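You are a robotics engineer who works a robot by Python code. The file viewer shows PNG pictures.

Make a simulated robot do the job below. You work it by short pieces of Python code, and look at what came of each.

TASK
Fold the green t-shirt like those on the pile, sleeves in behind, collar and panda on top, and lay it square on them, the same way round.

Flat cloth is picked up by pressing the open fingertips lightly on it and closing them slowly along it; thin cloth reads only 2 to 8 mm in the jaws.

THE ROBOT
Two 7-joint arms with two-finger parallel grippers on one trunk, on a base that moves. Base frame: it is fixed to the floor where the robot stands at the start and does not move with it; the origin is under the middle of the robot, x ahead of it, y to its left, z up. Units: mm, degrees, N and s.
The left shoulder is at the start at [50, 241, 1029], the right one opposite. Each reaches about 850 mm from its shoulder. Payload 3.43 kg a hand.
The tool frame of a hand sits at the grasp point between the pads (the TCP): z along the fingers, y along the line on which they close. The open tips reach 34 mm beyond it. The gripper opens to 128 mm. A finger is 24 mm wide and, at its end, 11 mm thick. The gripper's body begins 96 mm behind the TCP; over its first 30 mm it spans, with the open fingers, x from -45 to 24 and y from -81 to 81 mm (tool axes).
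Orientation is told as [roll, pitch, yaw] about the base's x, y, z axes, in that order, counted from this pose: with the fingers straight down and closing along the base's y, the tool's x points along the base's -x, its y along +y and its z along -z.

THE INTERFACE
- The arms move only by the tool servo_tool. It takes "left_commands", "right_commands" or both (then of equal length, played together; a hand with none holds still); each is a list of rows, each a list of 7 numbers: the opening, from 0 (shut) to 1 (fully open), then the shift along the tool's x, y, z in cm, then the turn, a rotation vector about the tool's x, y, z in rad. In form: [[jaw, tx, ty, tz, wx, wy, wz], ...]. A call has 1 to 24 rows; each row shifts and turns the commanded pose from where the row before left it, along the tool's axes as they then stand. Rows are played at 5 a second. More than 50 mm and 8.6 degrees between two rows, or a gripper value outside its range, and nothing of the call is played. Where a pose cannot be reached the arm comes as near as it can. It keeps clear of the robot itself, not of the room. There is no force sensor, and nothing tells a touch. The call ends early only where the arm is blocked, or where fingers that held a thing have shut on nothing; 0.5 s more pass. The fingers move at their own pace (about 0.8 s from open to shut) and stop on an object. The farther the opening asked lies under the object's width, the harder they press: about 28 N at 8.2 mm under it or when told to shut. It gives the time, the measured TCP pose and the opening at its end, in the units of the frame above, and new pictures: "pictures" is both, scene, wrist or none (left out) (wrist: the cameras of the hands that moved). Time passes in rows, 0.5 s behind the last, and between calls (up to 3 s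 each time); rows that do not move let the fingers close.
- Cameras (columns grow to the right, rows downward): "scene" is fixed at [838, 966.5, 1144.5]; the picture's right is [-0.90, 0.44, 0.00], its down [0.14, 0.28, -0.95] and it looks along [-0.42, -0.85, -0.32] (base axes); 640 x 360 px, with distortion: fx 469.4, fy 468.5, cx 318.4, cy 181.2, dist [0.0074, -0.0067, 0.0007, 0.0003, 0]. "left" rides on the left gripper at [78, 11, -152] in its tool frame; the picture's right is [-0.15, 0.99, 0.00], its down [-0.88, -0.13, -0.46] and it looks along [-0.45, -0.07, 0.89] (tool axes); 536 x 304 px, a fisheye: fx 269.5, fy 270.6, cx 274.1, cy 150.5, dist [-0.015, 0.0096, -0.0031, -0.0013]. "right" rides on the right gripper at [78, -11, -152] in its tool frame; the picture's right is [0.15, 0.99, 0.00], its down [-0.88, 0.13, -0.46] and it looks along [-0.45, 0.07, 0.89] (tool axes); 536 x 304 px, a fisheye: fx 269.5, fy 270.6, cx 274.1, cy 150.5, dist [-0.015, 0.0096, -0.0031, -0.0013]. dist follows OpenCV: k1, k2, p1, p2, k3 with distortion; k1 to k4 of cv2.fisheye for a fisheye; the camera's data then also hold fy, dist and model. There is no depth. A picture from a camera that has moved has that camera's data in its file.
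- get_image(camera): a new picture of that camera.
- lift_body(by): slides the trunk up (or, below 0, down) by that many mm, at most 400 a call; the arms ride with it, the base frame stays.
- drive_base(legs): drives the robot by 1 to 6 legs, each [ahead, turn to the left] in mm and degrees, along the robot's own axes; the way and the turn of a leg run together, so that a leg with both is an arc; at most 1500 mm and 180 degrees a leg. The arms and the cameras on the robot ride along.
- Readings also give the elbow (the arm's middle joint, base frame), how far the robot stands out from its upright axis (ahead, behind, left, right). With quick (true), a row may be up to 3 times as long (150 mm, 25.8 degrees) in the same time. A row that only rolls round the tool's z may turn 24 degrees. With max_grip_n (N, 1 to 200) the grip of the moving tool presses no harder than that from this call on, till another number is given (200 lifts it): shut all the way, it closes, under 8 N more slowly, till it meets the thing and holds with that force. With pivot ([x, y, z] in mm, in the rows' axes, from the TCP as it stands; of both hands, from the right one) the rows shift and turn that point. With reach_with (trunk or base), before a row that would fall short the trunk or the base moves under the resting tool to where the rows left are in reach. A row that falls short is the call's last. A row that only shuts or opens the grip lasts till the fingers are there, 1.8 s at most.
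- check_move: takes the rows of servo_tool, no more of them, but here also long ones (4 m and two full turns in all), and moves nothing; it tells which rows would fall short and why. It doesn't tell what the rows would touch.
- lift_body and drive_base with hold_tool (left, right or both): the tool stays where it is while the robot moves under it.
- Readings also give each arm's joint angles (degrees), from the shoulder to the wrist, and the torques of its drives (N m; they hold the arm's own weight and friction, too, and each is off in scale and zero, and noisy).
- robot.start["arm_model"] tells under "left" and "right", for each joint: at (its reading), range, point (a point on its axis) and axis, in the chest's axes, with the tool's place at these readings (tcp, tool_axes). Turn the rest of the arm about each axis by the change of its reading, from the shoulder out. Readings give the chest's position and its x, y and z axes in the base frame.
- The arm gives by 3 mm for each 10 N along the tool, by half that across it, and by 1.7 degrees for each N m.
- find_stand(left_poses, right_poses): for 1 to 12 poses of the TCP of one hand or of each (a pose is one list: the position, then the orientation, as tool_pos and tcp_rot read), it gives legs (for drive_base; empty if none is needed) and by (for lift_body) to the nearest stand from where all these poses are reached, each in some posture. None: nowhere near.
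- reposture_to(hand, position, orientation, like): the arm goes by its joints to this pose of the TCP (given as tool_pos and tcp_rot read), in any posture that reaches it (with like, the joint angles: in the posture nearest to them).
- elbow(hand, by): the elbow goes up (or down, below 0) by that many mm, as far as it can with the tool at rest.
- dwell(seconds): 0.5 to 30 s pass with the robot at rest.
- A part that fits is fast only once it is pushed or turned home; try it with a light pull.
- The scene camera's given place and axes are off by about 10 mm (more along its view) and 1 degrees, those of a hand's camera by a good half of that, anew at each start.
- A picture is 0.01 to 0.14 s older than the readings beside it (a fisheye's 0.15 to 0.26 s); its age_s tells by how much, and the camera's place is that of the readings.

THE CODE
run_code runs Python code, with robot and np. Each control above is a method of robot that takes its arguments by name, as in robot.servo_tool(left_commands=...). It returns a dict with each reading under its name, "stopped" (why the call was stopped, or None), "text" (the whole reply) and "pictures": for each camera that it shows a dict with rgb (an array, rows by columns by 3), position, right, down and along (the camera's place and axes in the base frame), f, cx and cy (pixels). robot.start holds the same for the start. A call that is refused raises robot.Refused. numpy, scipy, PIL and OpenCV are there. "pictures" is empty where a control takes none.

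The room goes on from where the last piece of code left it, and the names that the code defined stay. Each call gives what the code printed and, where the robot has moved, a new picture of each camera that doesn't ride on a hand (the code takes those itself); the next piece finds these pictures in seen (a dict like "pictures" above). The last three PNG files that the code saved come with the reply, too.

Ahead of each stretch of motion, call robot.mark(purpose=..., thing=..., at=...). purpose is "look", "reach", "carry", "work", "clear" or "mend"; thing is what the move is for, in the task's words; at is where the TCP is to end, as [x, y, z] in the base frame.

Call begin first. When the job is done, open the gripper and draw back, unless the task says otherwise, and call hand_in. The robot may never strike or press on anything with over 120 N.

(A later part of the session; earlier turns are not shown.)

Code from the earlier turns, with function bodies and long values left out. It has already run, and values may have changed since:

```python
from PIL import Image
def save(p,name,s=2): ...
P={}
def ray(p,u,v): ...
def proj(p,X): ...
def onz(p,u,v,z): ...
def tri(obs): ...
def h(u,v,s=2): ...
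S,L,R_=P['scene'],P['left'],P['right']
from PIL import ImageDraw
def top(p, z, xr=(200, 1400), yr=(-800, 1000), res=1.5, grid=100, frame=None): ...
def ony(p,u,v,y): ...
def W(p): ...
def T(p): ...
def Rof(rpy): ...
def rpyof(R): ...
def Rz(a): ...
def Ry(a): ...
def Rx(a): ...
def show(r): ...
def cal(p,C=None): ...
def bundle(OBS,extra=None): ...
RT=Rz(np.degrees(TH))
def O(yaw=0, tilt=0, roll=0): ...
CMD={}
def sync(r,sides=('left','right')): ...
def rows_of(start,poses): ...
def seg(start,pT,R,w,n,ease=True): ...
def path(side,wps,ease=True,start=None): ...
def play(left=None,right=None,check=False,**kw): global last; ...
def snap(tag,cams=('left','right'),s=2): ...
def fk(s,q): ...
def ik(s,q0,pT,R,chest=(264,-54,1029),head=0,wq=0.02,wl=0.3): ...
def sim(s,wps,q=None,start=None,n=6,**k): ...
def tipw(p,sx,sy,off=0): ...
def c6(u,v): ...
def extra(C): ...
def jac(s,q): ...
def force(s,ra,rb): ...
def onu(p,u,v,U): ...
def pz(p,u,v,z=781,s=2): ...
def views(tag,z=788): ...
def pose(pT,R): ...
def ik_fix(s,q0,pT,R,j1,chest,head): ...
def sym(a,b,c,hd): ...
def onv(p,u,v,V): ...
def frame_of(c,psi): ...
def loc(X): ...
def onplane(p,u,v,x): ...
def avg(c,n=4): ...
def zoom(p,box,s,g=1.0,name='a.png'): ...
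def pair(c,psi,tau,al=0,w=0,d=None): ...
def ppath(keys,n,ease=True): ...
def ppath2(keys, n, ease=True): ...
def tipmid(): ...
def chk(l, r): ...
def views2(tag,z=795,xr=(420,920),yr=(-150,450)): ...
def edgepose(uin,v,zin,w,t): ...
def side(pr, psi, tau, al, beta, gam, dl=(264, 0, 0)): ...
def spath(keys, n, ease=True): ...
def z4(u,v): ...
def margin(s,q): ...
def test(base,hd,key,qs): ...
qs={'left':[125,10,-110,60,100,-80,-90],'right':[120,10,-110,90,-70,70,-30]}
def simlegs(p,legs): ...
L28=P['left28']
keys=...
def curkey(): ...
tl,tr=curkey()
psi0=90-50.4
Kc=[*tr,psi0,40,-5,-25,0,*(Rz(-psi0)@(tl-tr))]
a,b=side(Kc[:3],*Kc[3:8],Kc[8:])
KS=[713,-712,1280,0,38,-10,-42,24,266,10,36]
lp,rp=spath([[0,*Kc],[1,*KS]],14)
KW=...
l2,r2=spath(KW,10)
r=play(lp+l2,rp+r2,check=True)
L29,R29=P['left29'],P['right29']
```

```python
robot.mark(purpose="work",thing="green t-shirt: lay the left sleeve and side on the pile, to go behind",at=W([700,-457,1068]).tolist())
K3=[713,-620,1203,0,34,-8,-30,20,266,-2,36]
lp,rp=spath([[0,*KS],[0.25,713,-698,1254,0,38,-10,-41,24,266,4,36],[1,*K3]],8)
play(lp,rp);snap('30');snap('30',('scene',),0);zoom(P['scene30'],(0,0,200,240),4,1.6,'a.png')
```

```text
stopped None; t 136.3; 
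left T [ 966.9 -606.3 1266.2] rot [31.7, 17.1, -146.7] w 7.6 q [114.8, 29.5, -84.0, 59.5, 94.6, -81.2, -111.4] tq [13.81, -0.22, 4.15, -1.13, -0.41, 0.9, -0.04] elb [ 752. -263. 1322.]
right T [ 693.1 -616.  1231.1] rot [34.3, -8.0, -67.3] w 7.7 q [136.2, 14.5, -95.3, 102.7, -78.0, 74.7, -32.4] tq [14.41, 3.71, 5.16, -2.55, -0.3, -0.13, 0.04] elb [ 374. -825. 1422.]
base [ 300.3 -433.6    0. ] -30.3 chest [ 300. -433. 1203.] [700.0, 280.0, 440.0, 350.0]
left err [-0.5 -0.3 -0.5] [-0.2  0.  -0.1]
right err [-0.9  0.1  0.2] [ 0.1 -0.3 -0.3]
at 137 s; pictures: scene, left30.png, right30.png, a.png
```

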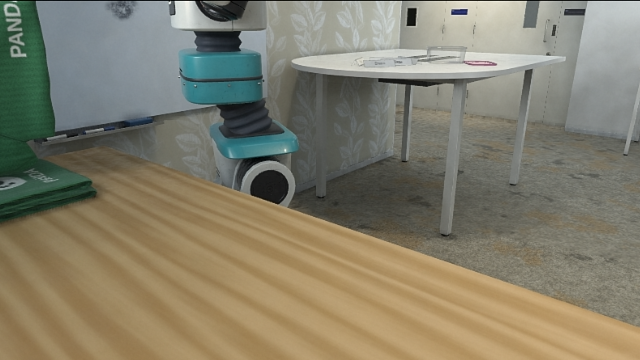

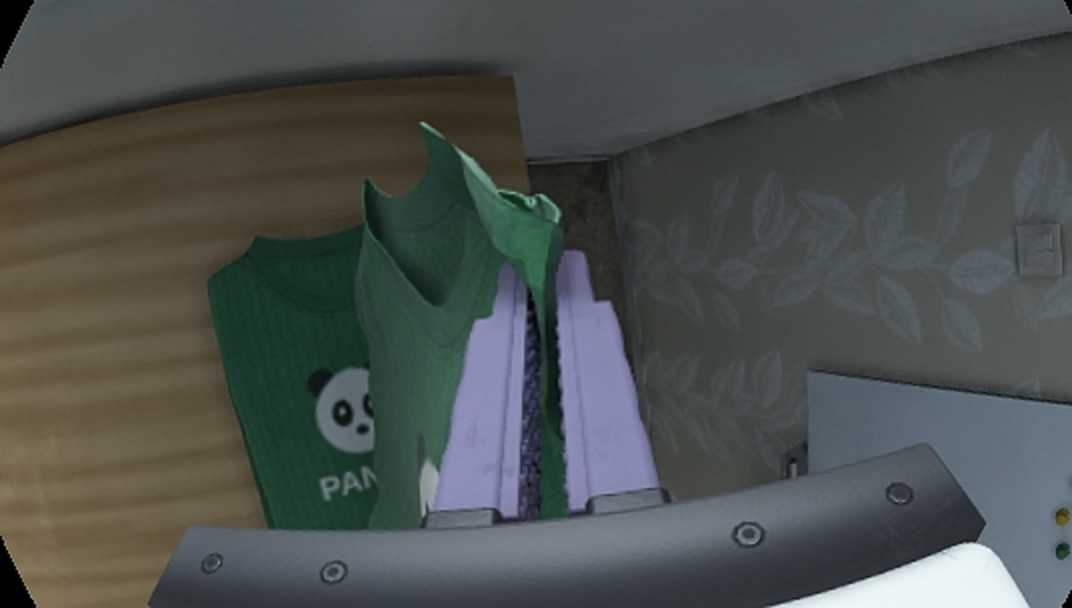

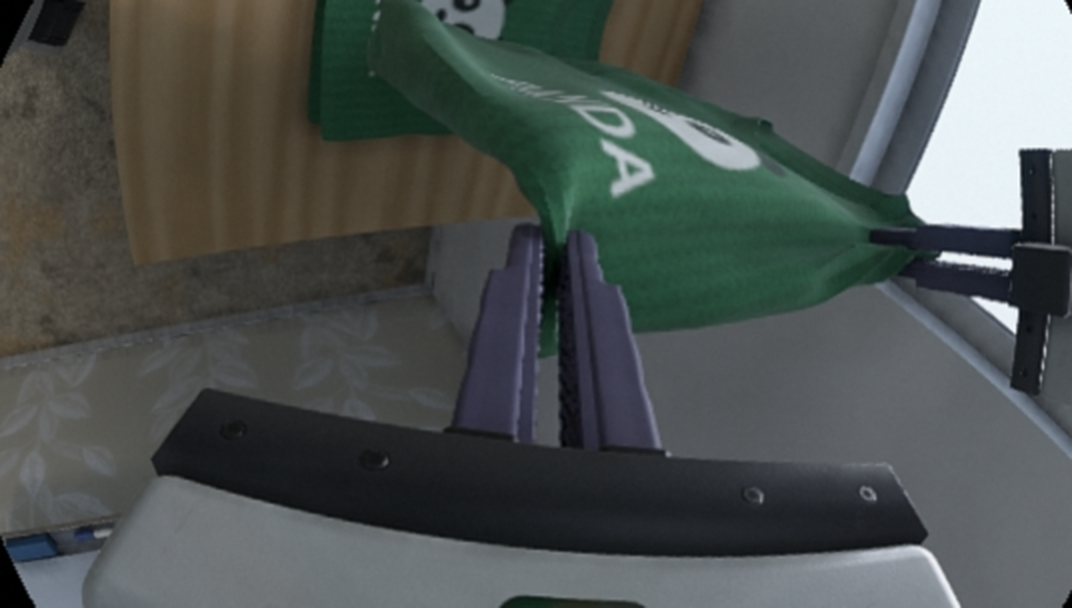

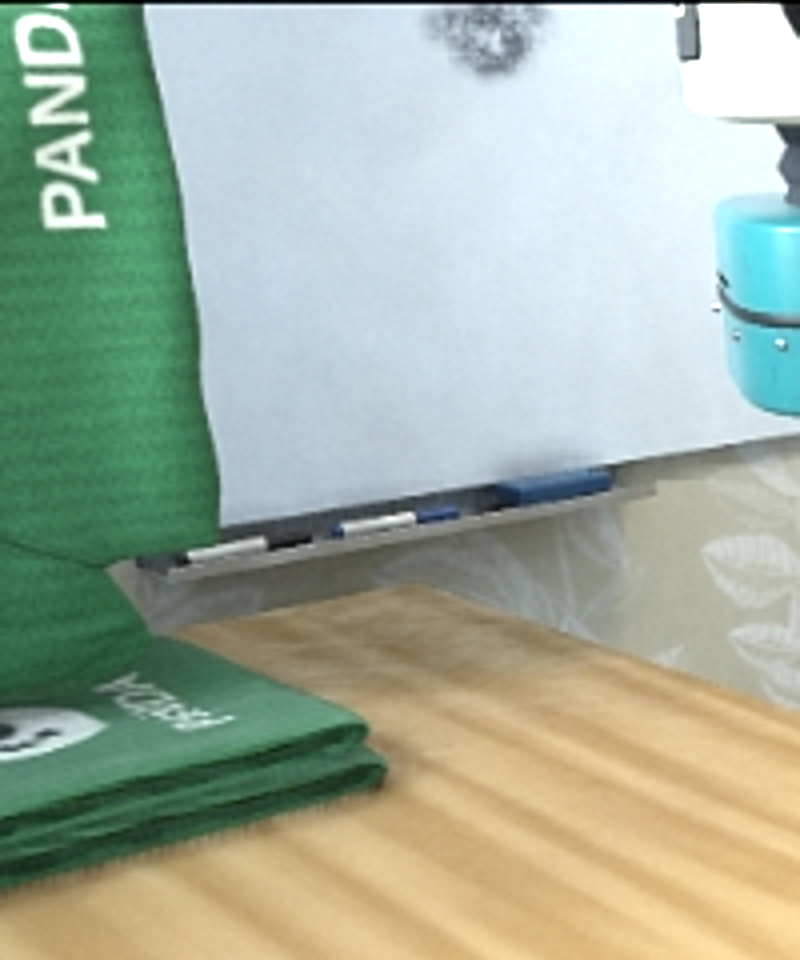

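```python
K4=[713,-450,1037,0,22,0,0,10,266,-2,36]
lp,rp=spath([[0,*K3],[0.45,713,-545,1126,0,29,-4,-16,16,266,-2,36],[1,*K4]],14)
play(lp,rp);snap('31');snap('31',('scene',),0);zoom(P['scene31'],(0,0,200,240),4,1.6,'a.png')
```

```text
stopped None; t 141.0; 
left T [ 972.3 -451.6 1106.3] rot [0.3, 10.3, -157.0] w 7.4 q [108.6, 41.1, -96.2, 69.7, 92.3, -94.9, -121.8] tq [13.39, -1.35, 4.34, -1.47, -0.55, 0.46, 0.03] elb [ 764. -207. 1280.]
right T [ 700.1 -449.6 1068.8] rot [22.0, 0.0, -67.2] w 7.7 q [123.6, -14.2, -99.9, 91.4, -78.7, 65.9, -14.8] tq [13.82, 7.12, 5.55, -1.78, -0.08, -0.09, 0.09] elb [ 483. -710. 1364.]
base [ 300.3 -433.6    0. ] -30.3 chest [ 300. -433. 1203.] [660.0, 280.0, 490.0, 300.0]
left err [-0.8  0.4 -0.2] [-0.2 -0.4 -0.1]
right err [-0.2  0.4  0.3] [ 0.   0.  -0.2]
at 142 s; pictures: scene, left31.png, right31.png, a.png
```

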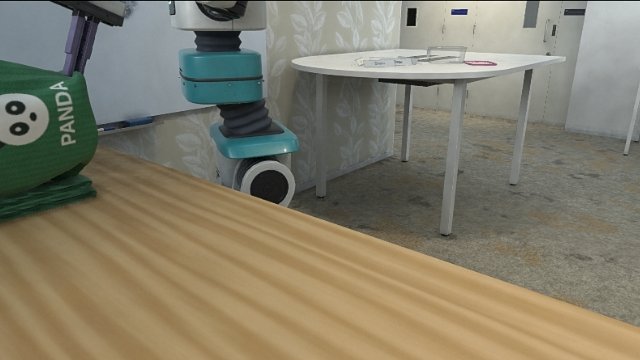

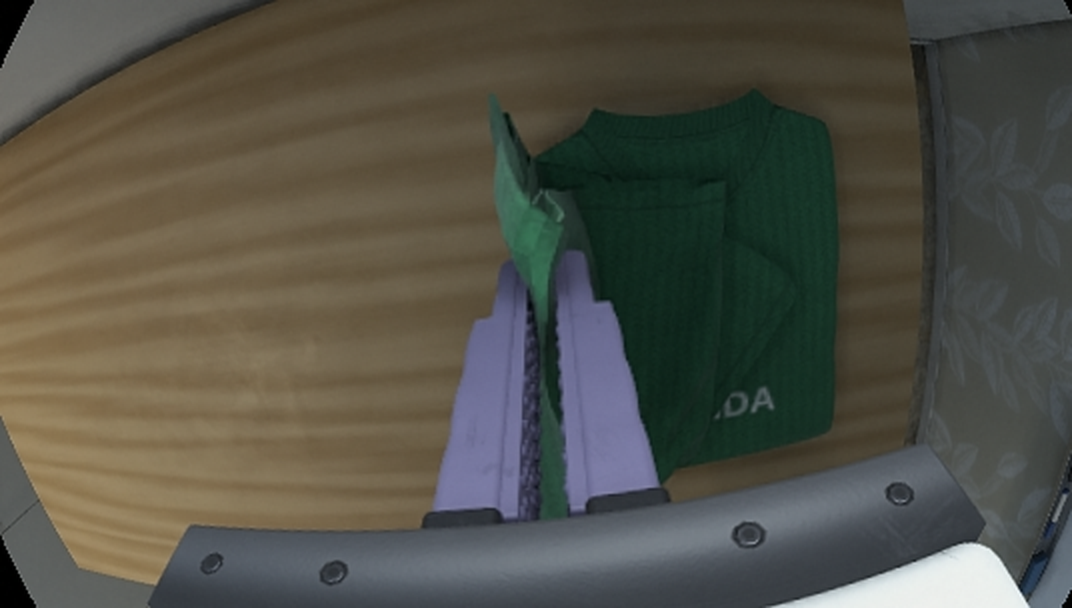

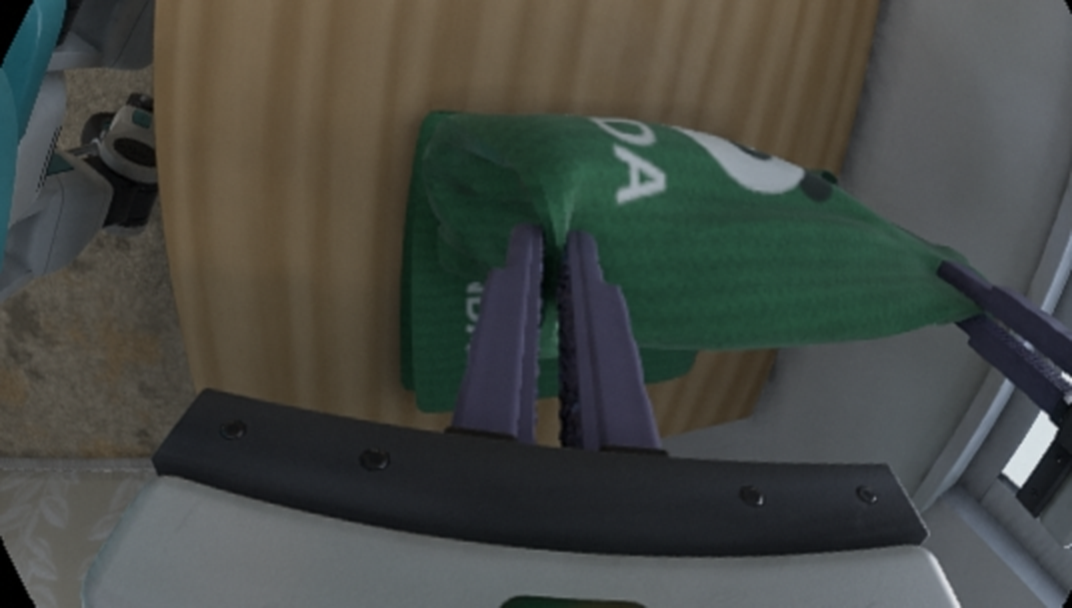

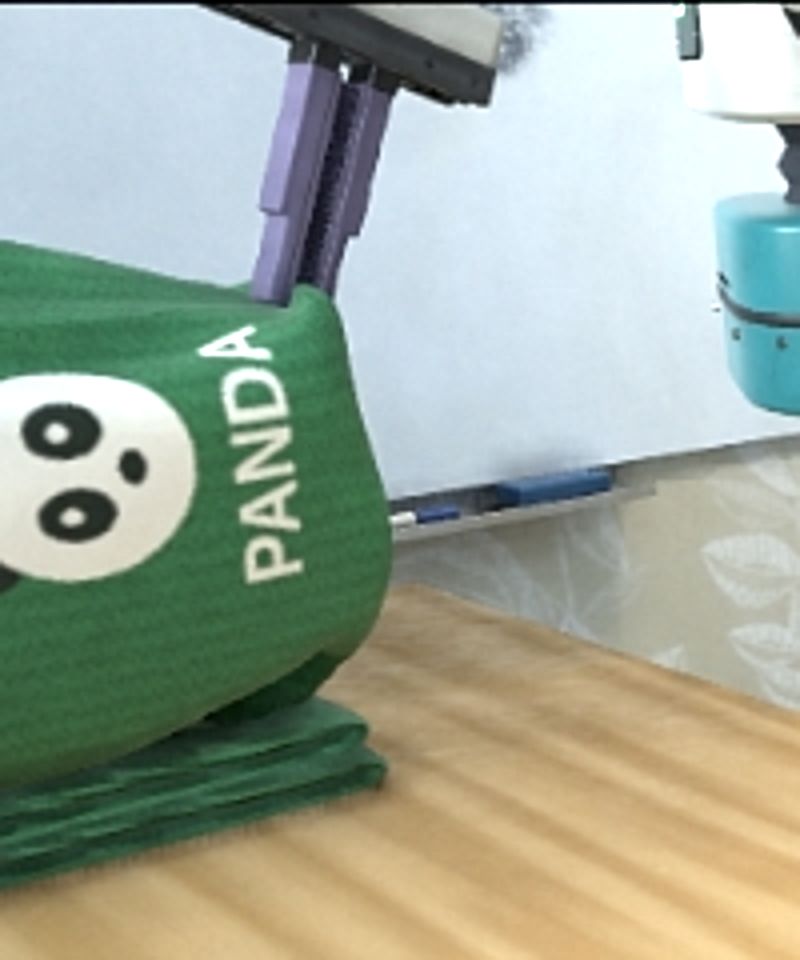

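```python
La=avg('left',5);Ra=avg('right',5)
def enh(im,g=2.2,c=0): return Image.fromarray(np.clip((np.array(im).astype(float)-c)*g,0,255).astype(np.uint8))
Image.fromarray(np.hstack([enh(top(cal(La),819,(640,1100),(-780,-380),0.62,50,W),2.6,8),enh(top(cal(Ra),819,(640,1100),(-780,-380),0.62,50,W),2.0,8)])).save('a.png')
zoom(La,(230,30,440,260),5,2.6,'b.png')
```

```text
at 142 s; pictures: a.png, b.png
```

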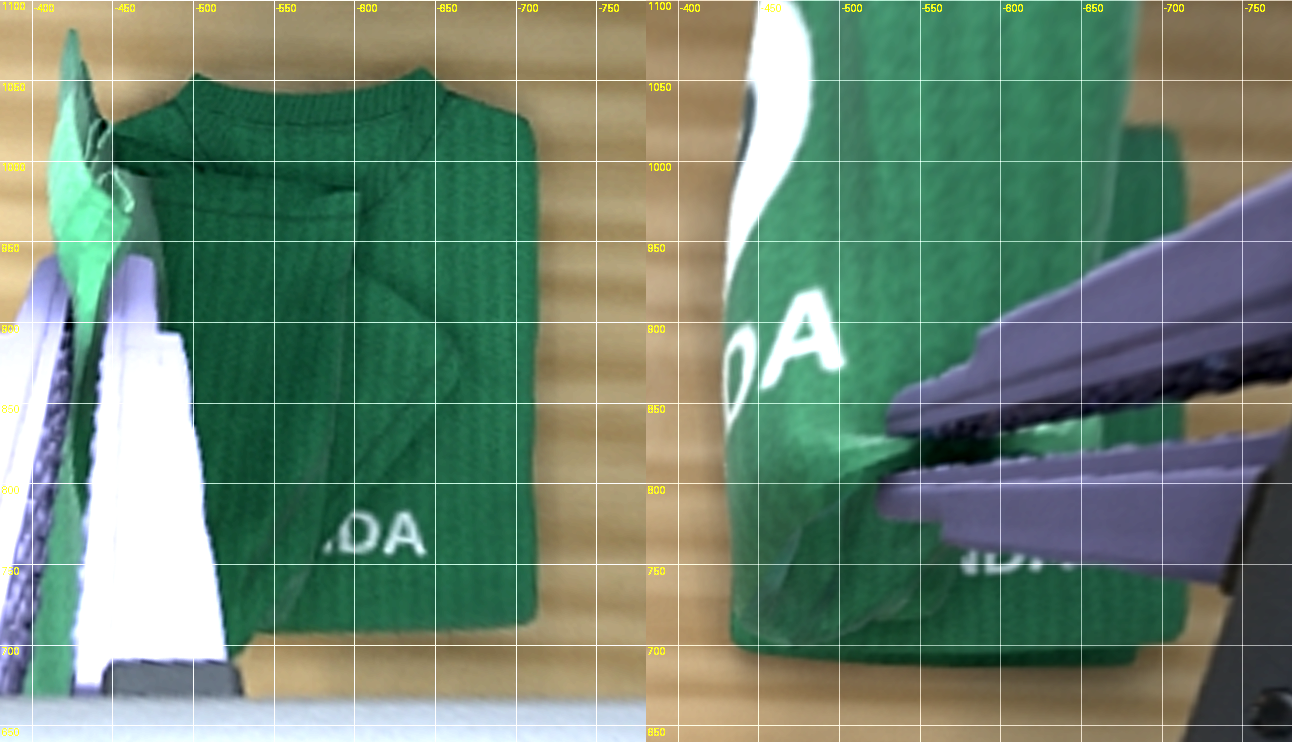

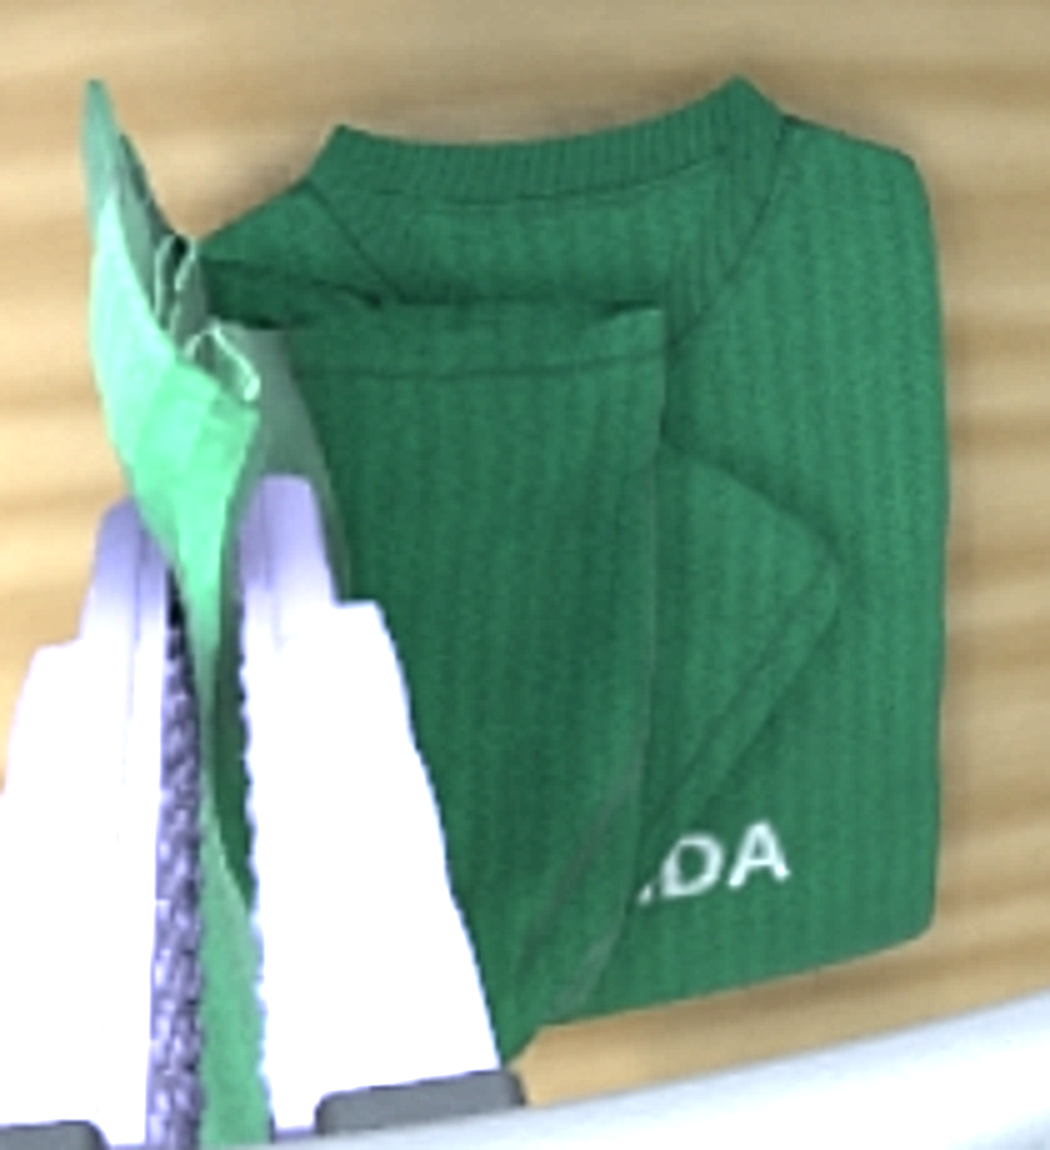

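```python
robot.mark(purpose="work",thing="green t-shirt: lay the body over the sleeve, square on the pile",at=W([694,-674,868]).tolist())
K5=[713,-630,900,0,32,0,-4,24,266,-10,8]
K6=[713,-674,842,0,36,0,-4,29,266,-13,-6]
lp,rp=spath([[0,*K4],[0.5,713,-540,980,0,27,0,-2,17,266,-6,25],[1,*K5]],14)
l2,r2=spath([[0,*K5],[1,*K6]],4)
r=play(lp+l2,rp+r2,check=True)
def views3(tag,z=830):
    La=avg('left',4);Ra=avg('right',4);Sa=avg('scene',4);P['left'+tag]=La;P['right'+tag]=Ra;P['scene'+tag]=Sa
    ims=[]
    for p,g in ((La,2.2),(Ra,1.9)):
        im=enh(top(cal(p),z,(640,1100),(-780,-380),0.7,50,W),g,8);d=ImageDraw.Draw(im)
        pts=[(700,-441),(1022,-443),(1050,-500),(1052,-645),(1025,-717),(700,-717),(700,-441)]
        d.line([((-380-v)/0.7,(1100-u)/0.7) for u,v in pts],fill=(255,0,0));ims.append(np.array(im))
    Image.fromarray(np.hstack(ims)).save('a.png')
    Image.fromarray(np.vstack([np.array(enh(Image.fromarray(p['rgb']).resize((1072,608),Image.BICUBIC),1.6)) for p in (La,Ra)])).save('b.png')
    zoom(Sa,(0,90,160,240),6,1.6,'c.png')
if 'every row is in reach' in r['text']:
    play(lp,rp);views3('32')
```

```text
every row is in reach
stopped None; t 145.1; 
left T [ 964.2 -637.5  939.2] rot [4.4, 24.0, -155.1] w 7.4 q [90.6, 16.3, -101.8, 59.2, 73.4, -70.7, -100.4] tq [15.14, 0.84, 3.9, -1.06, -0.66, 0.39, 0.03] elb [ 761. -346. 1202.]
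right T [ 694.5 -629.8  929.7] rot [31.9, 0.1, -66.9] w 7.6 q [112.9, 8.7, -126.4, 115.7, -122.5, 45.9, 4.1] tq [16.18, 2.1, 4.34, 0.28, -0.3, 0.09, 0.12] elb [ 454. -839. 1312.]
base [ 300.3 -433.6    0. ] -30.3 chest [ 300. -433. 1203.] [700.0, 280.0, 380.0, 340.0]
left err [-1.   0.3  0.2] [ 0.  -0.1  0.1]
right err [-0.5  0.2  0.9] [0.1 0.1 0.1]
at 145 s; pictures: scene, a.png, b.png, c.png
```

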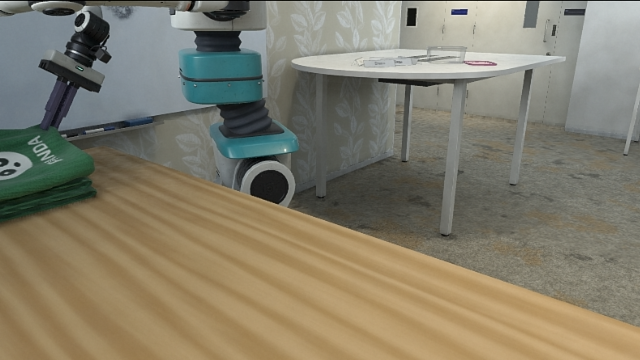

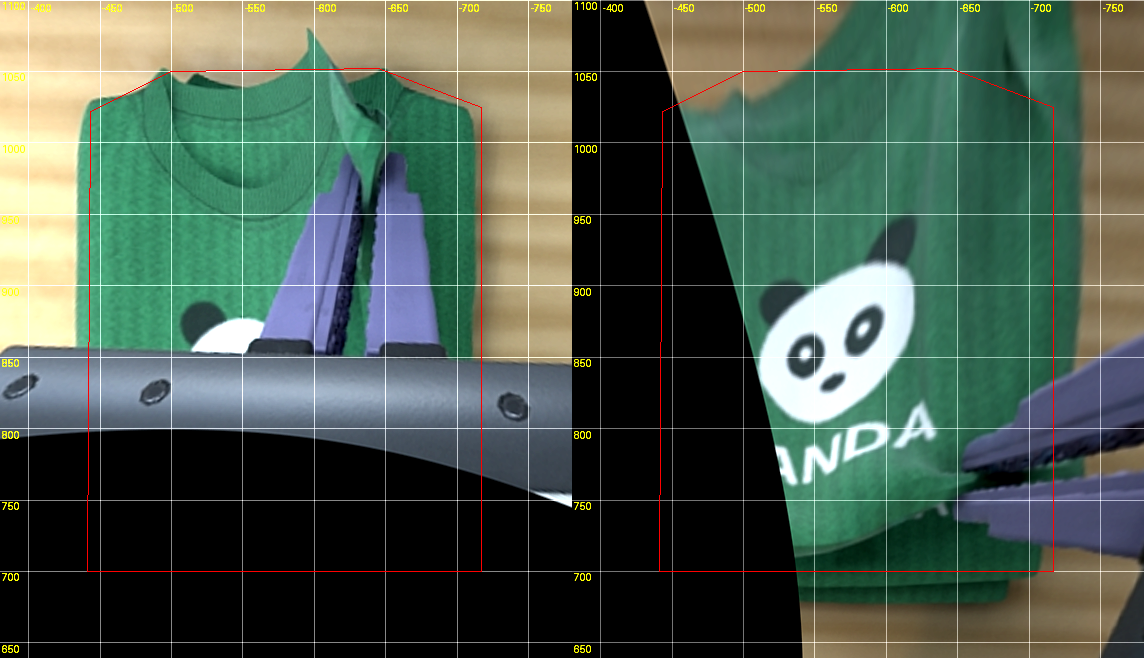

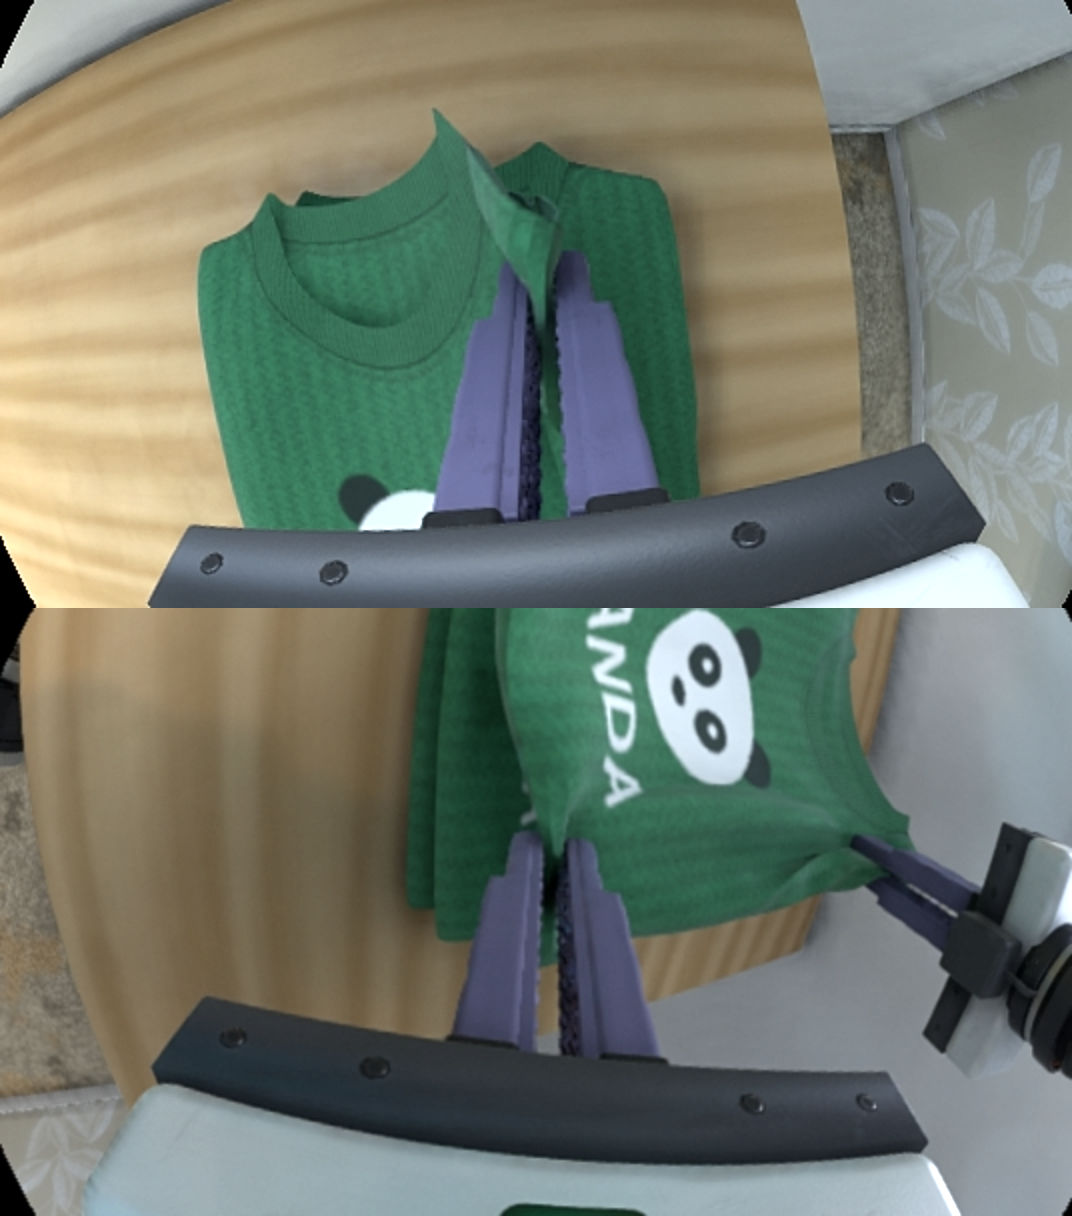

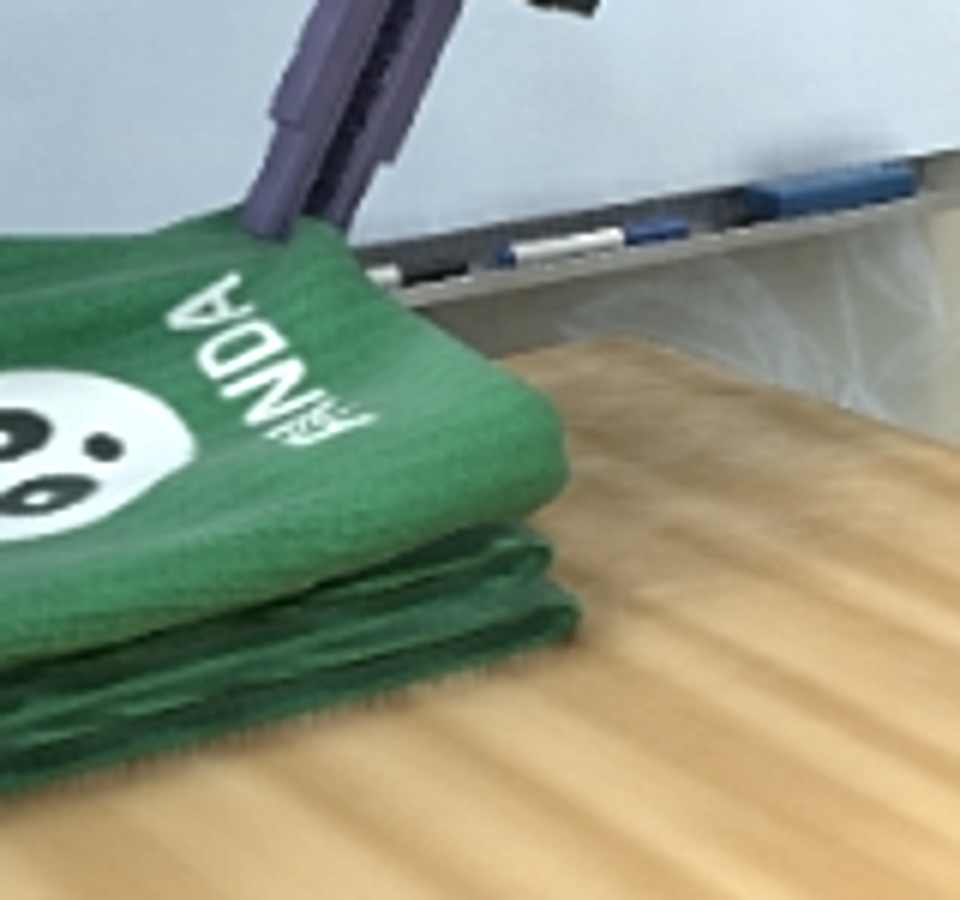

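```python
lp,rp=spath([[0,*K5],[1,*K6]],7)
play(lp,rp);views3('33')
```

```text
stopped None; t 147.1; 
left T [ 961.8 -684.1  867. ] rot [4.3, 29.0, -154.9] w 7.6 q [82.7, 3.4, -106.8, 43.0, 68.1, -62.2, -97.5] tq [13.42, -1.52, 2.66, -0.65, -0.24, 0.63, 0.01] elb [ 730. -408. 1158.]
right T [ 692.3 -673.7  869.7] rot [36.2, 0.0, -66.9] w 7.6 q [97.7, 18.9, -127.0, 114.9, -143.8, 49.0, 4.3] tq [17.33, 0.31, 5.29, 1.7, -0.28, 0.18, 0.06] elb [ 435. -891. 1231.]
base [ 300.3 -433.6    0. ] -30.3 chest [ 300. -433. 1203.] [730.0, 280.0, 310.0, 390.0]
left err [-0.7  0.9  1.3] [0.2 0.  0. ]
right err [-0.7  0.3  0.2] [ 0.1 -0.2  0.1]
at 147 s; pictures: scene, a.png, b.png, c.png
```

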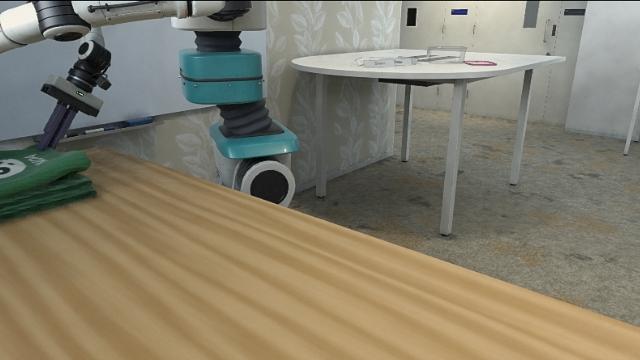

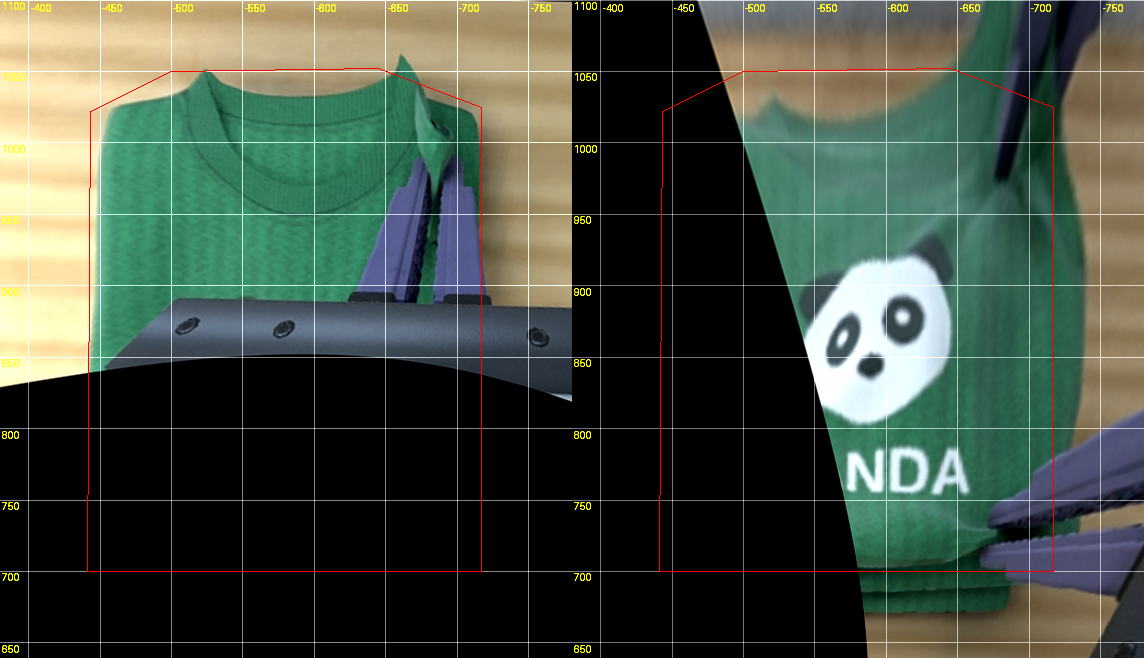

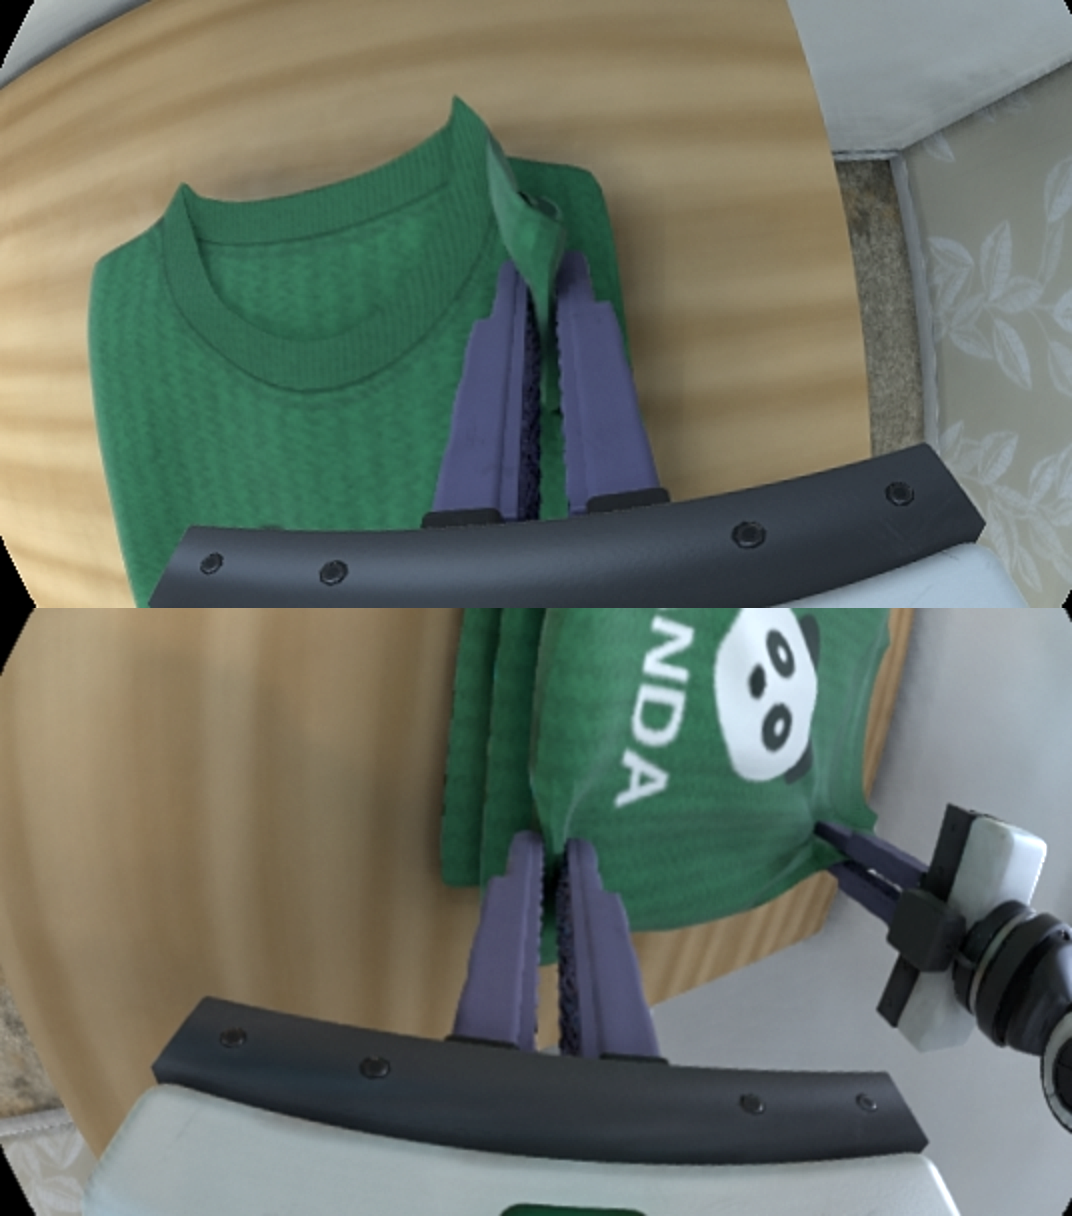

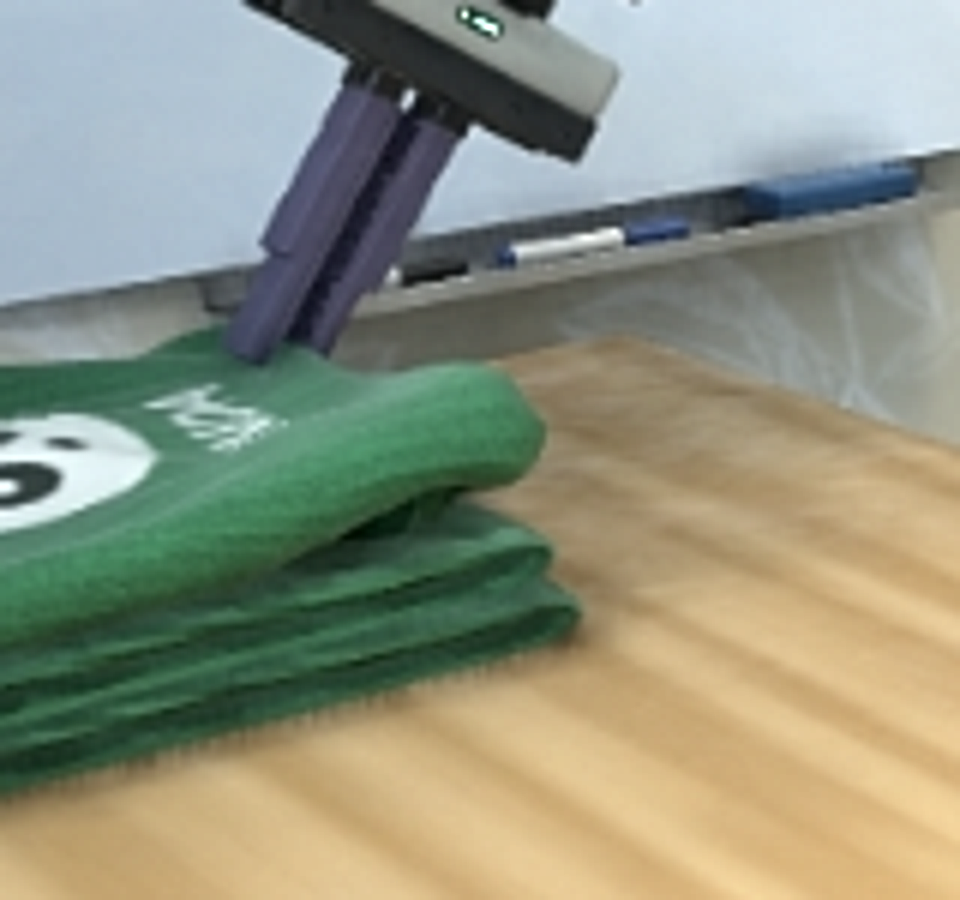

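```python
robot.mark(purpose="clear",thing="green t-shirt on the pile",at=W([935,-660,960]).tolist())
def LP(tip,beta,gam,w):
    R=RT@Rx(beta)@RT.T@O(-180,gam);return T(W(tip)-34*R[:,2]),R,w
def RP(tip,tau,al,w):
    R=RT@Rx(al)@RT.T@O(-90,tau);return T(W(tip)-34*R[:,2]),R,w
lp=path('left',[(*LP([979,-689,837],-5,29,14),1),(*LP([979,-696,839],-7,29,32),2),(*LP([979,-699,840],-8,29,36),1),(*LP([978,-726,850],-14,29,36),3),(*LP([965,-728,885],-15,28,36),2),(*LP([945,-690,950],-10,22,36),3)],ease=False)
rp=path('right',[(*RP([712,-674,841],36,0,13),1),(*RP([710,-674,841],36,0,28),2),(*RP([708,-674,842],36,0,30),1),(*RP([690,-674,858],34,0,30),3),(*RP([680,-670,890],30,0,30),2),(*RP([675,-640,940],22,0,30),3)],ease=False)
r=play(lp,rp,check=True)
if 'every row is in reach' in r['text']:
    play(lp,rp);views3('34')
```

```text
every row is in reach
stopped None; t 150.0; 
left T [ 931.3 -684.7  981.8] rot [10.9, 21.8, -153.0] w 35.6 q [94.0, 13.7, -99.2, 60.9, 77.0, -70.9, -96.7] tq [14.5, -0.42, 4.23, -1.02, -0.23, 0.15, -0.01] elb [ 756. -359. 1222.]
right T [ 661.8 -640.2  972.6] rot [22.1, 0.1, -66.9] w 30.6 q [116.6, 15.3, -118.5, 116.9, -98.5, 52.3, -16.0] tq [16.17, 1.5, 5.14, -0.94, -0.29, -0.14, 0.08] elb [ 426. -862. 1331.]
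base [ 300.3 -433.6    0. ] -30.3 chest [ 300. -433. 1204.] [710.0, 280.0, 360.0, 370.0]
left err [-1.  -0.2  0.8] [-0.  -0.2 -0.1]
right err [-0.5 -0.2  1.1] [ 0.1 -0.1  0.1]
at 150 s; pictures: scene, a.png, b.png, c.png
```

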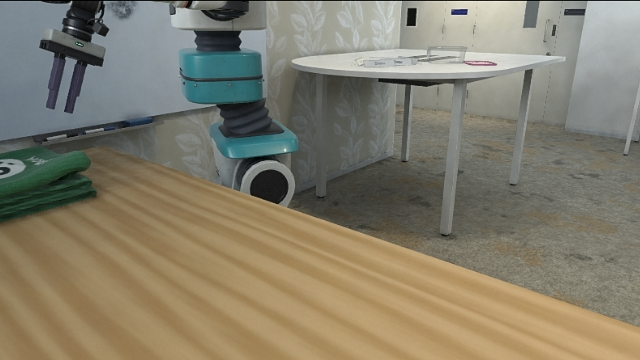

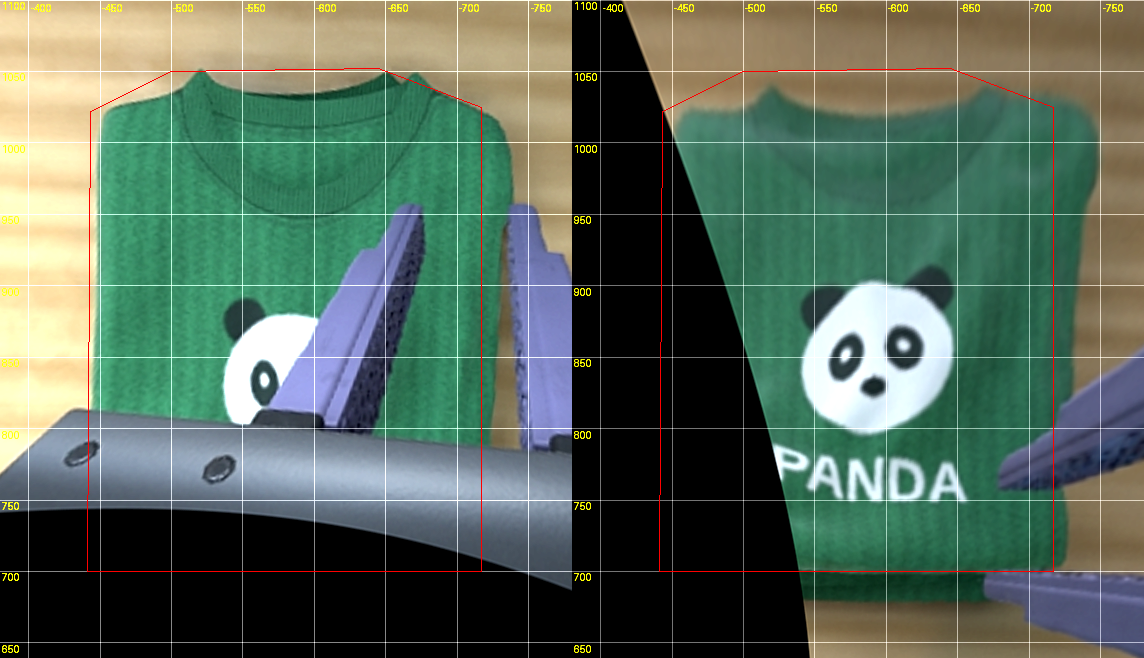

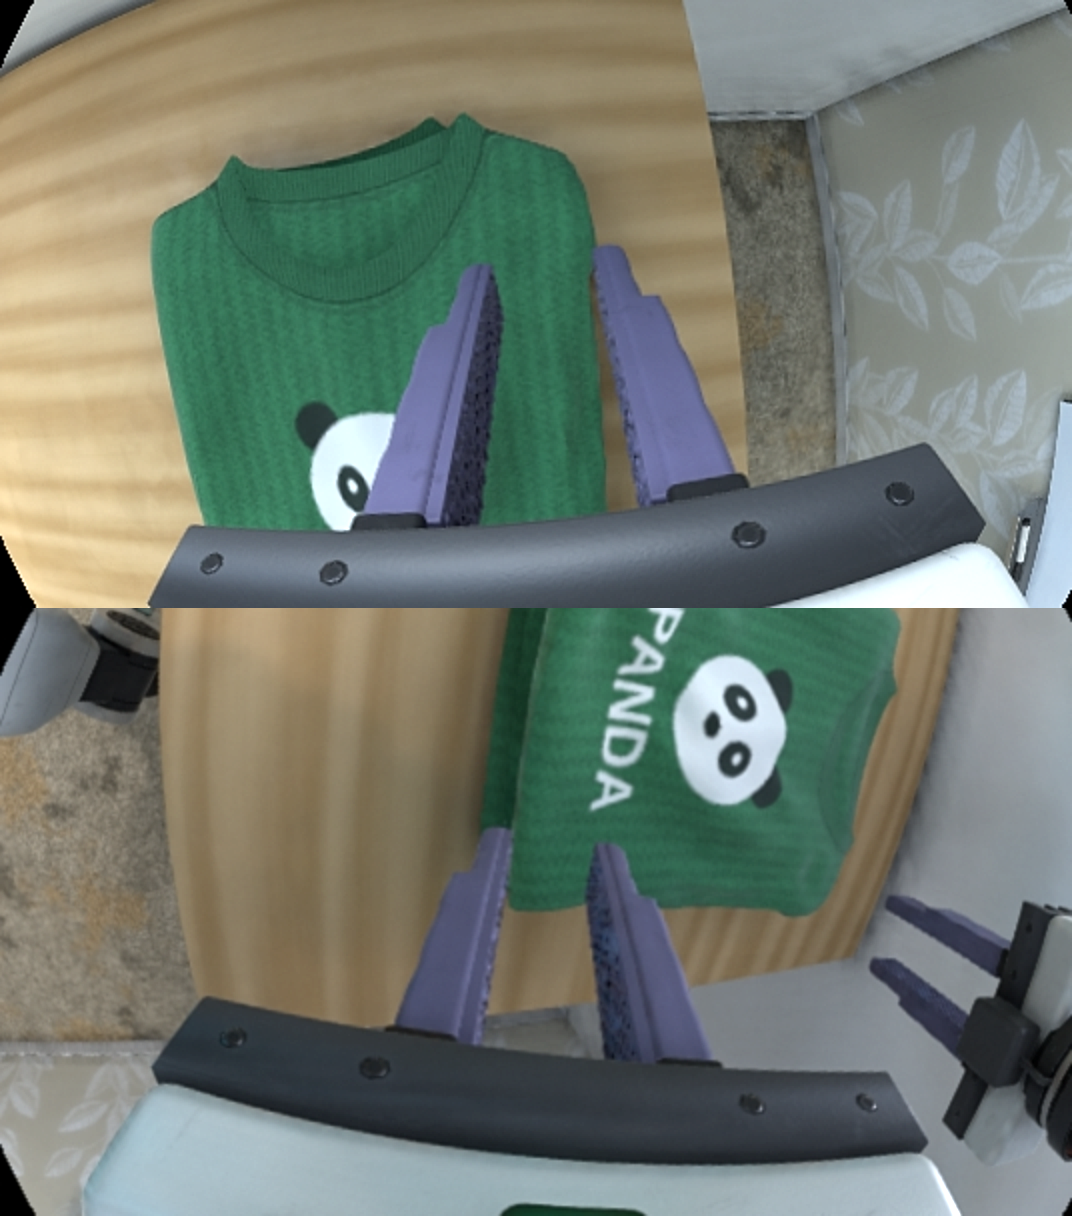

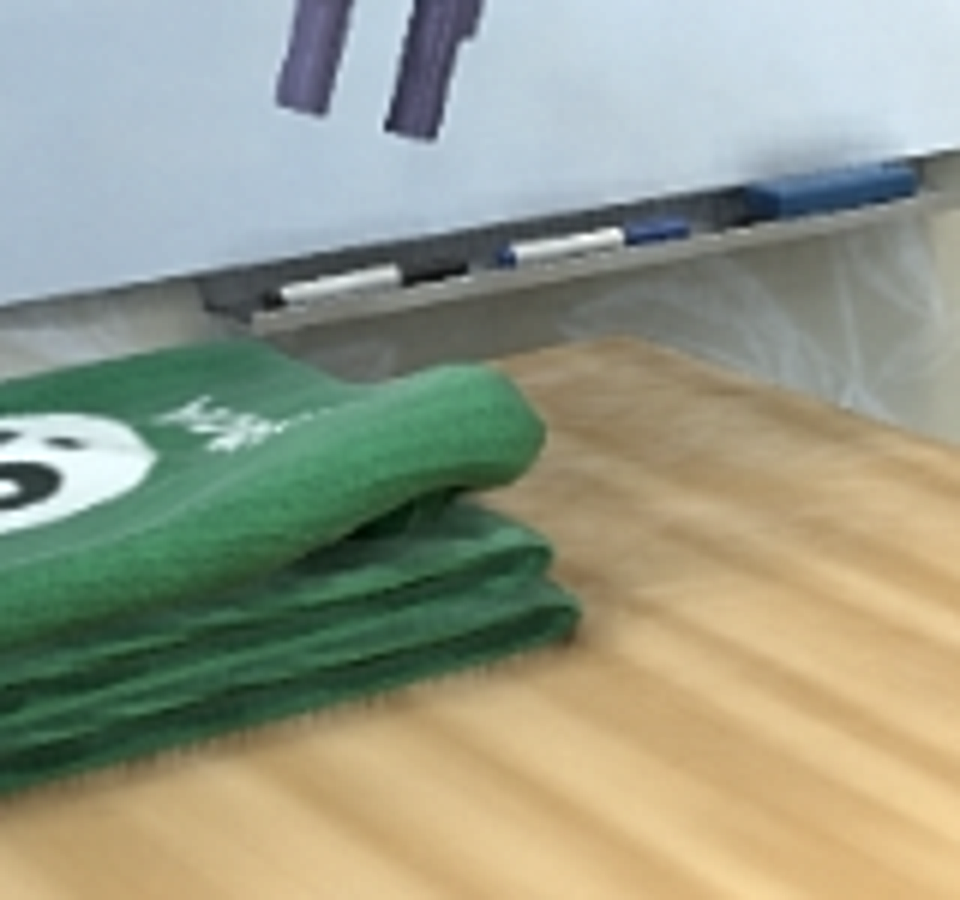

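```python
for n,(u,v) in dict(top=(480,365),nose=(545,430),low=(480,490),mid=(300,450)).items(): print(n,onv(S,(u+.5)/6-.5,(v+.5)/6-.5+90,-455))
robot.mark(purpose="work",thing="green t-shirt: pat the raised corner flat",at=W([738,-468,865]).tolist())
lp=path('left',[([738,-466,960],O(-90),30,15)])
rp=path('right',[([590,-760,1040],O(-90,10),60,11),([590,-760,1040],O(-90,10),60,4)])
r=play(lp+seg(lp[-1],[738,-466,860],None,30,1),rp+rp[-1:],check=True)
if 'every row is in reach' in r['text']:
    play(lp,rp);views3('35',835)
```

```text
top [ 718. -455.  883.]
nose [ 700. -455.  854.]
low [ 725. -455.  838.]
mid [ 781. -455.  866.]
every row is in reach
stopped None; t 153.7; 
left T [ 737.2 -466.   960.8] rot [0.1, 0.1, -66.8] w 29.5 q [93.1, 49.7, -95.0, 118.5, 90.4, -86.9, 9.4] tq [8.96, -0.78, 4.47, 0.44, -0.03, 0.01, 0.03] elb [ 765. -167. 1213.]
right T [ 589.7 -759.8 1040.4] rot [10.0, -0.1, -67.0] w 58.7 q [125.9, 38.7, -117.9, 118.2, -73.8, 67.2, -48.7] tq [15.81, -2.91, 5.39, -1.33, -0.1, -0.12, 0.05] elb [ 311. -928. 1344.]
base [ 300.3 -433.6    0. ] -30.3 chest [ 300. -433. 1204.] [470.0, 280.0, 530.0, 490.0]
left err [-0.8 -0.   0.8] [ 0.1 -0.1  0.2]
right err [-0.3  0.2  0.4] [-0.1 -0.  -0. ]
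at 154 s; pictures: scene, a.png, b.png, c.png
```

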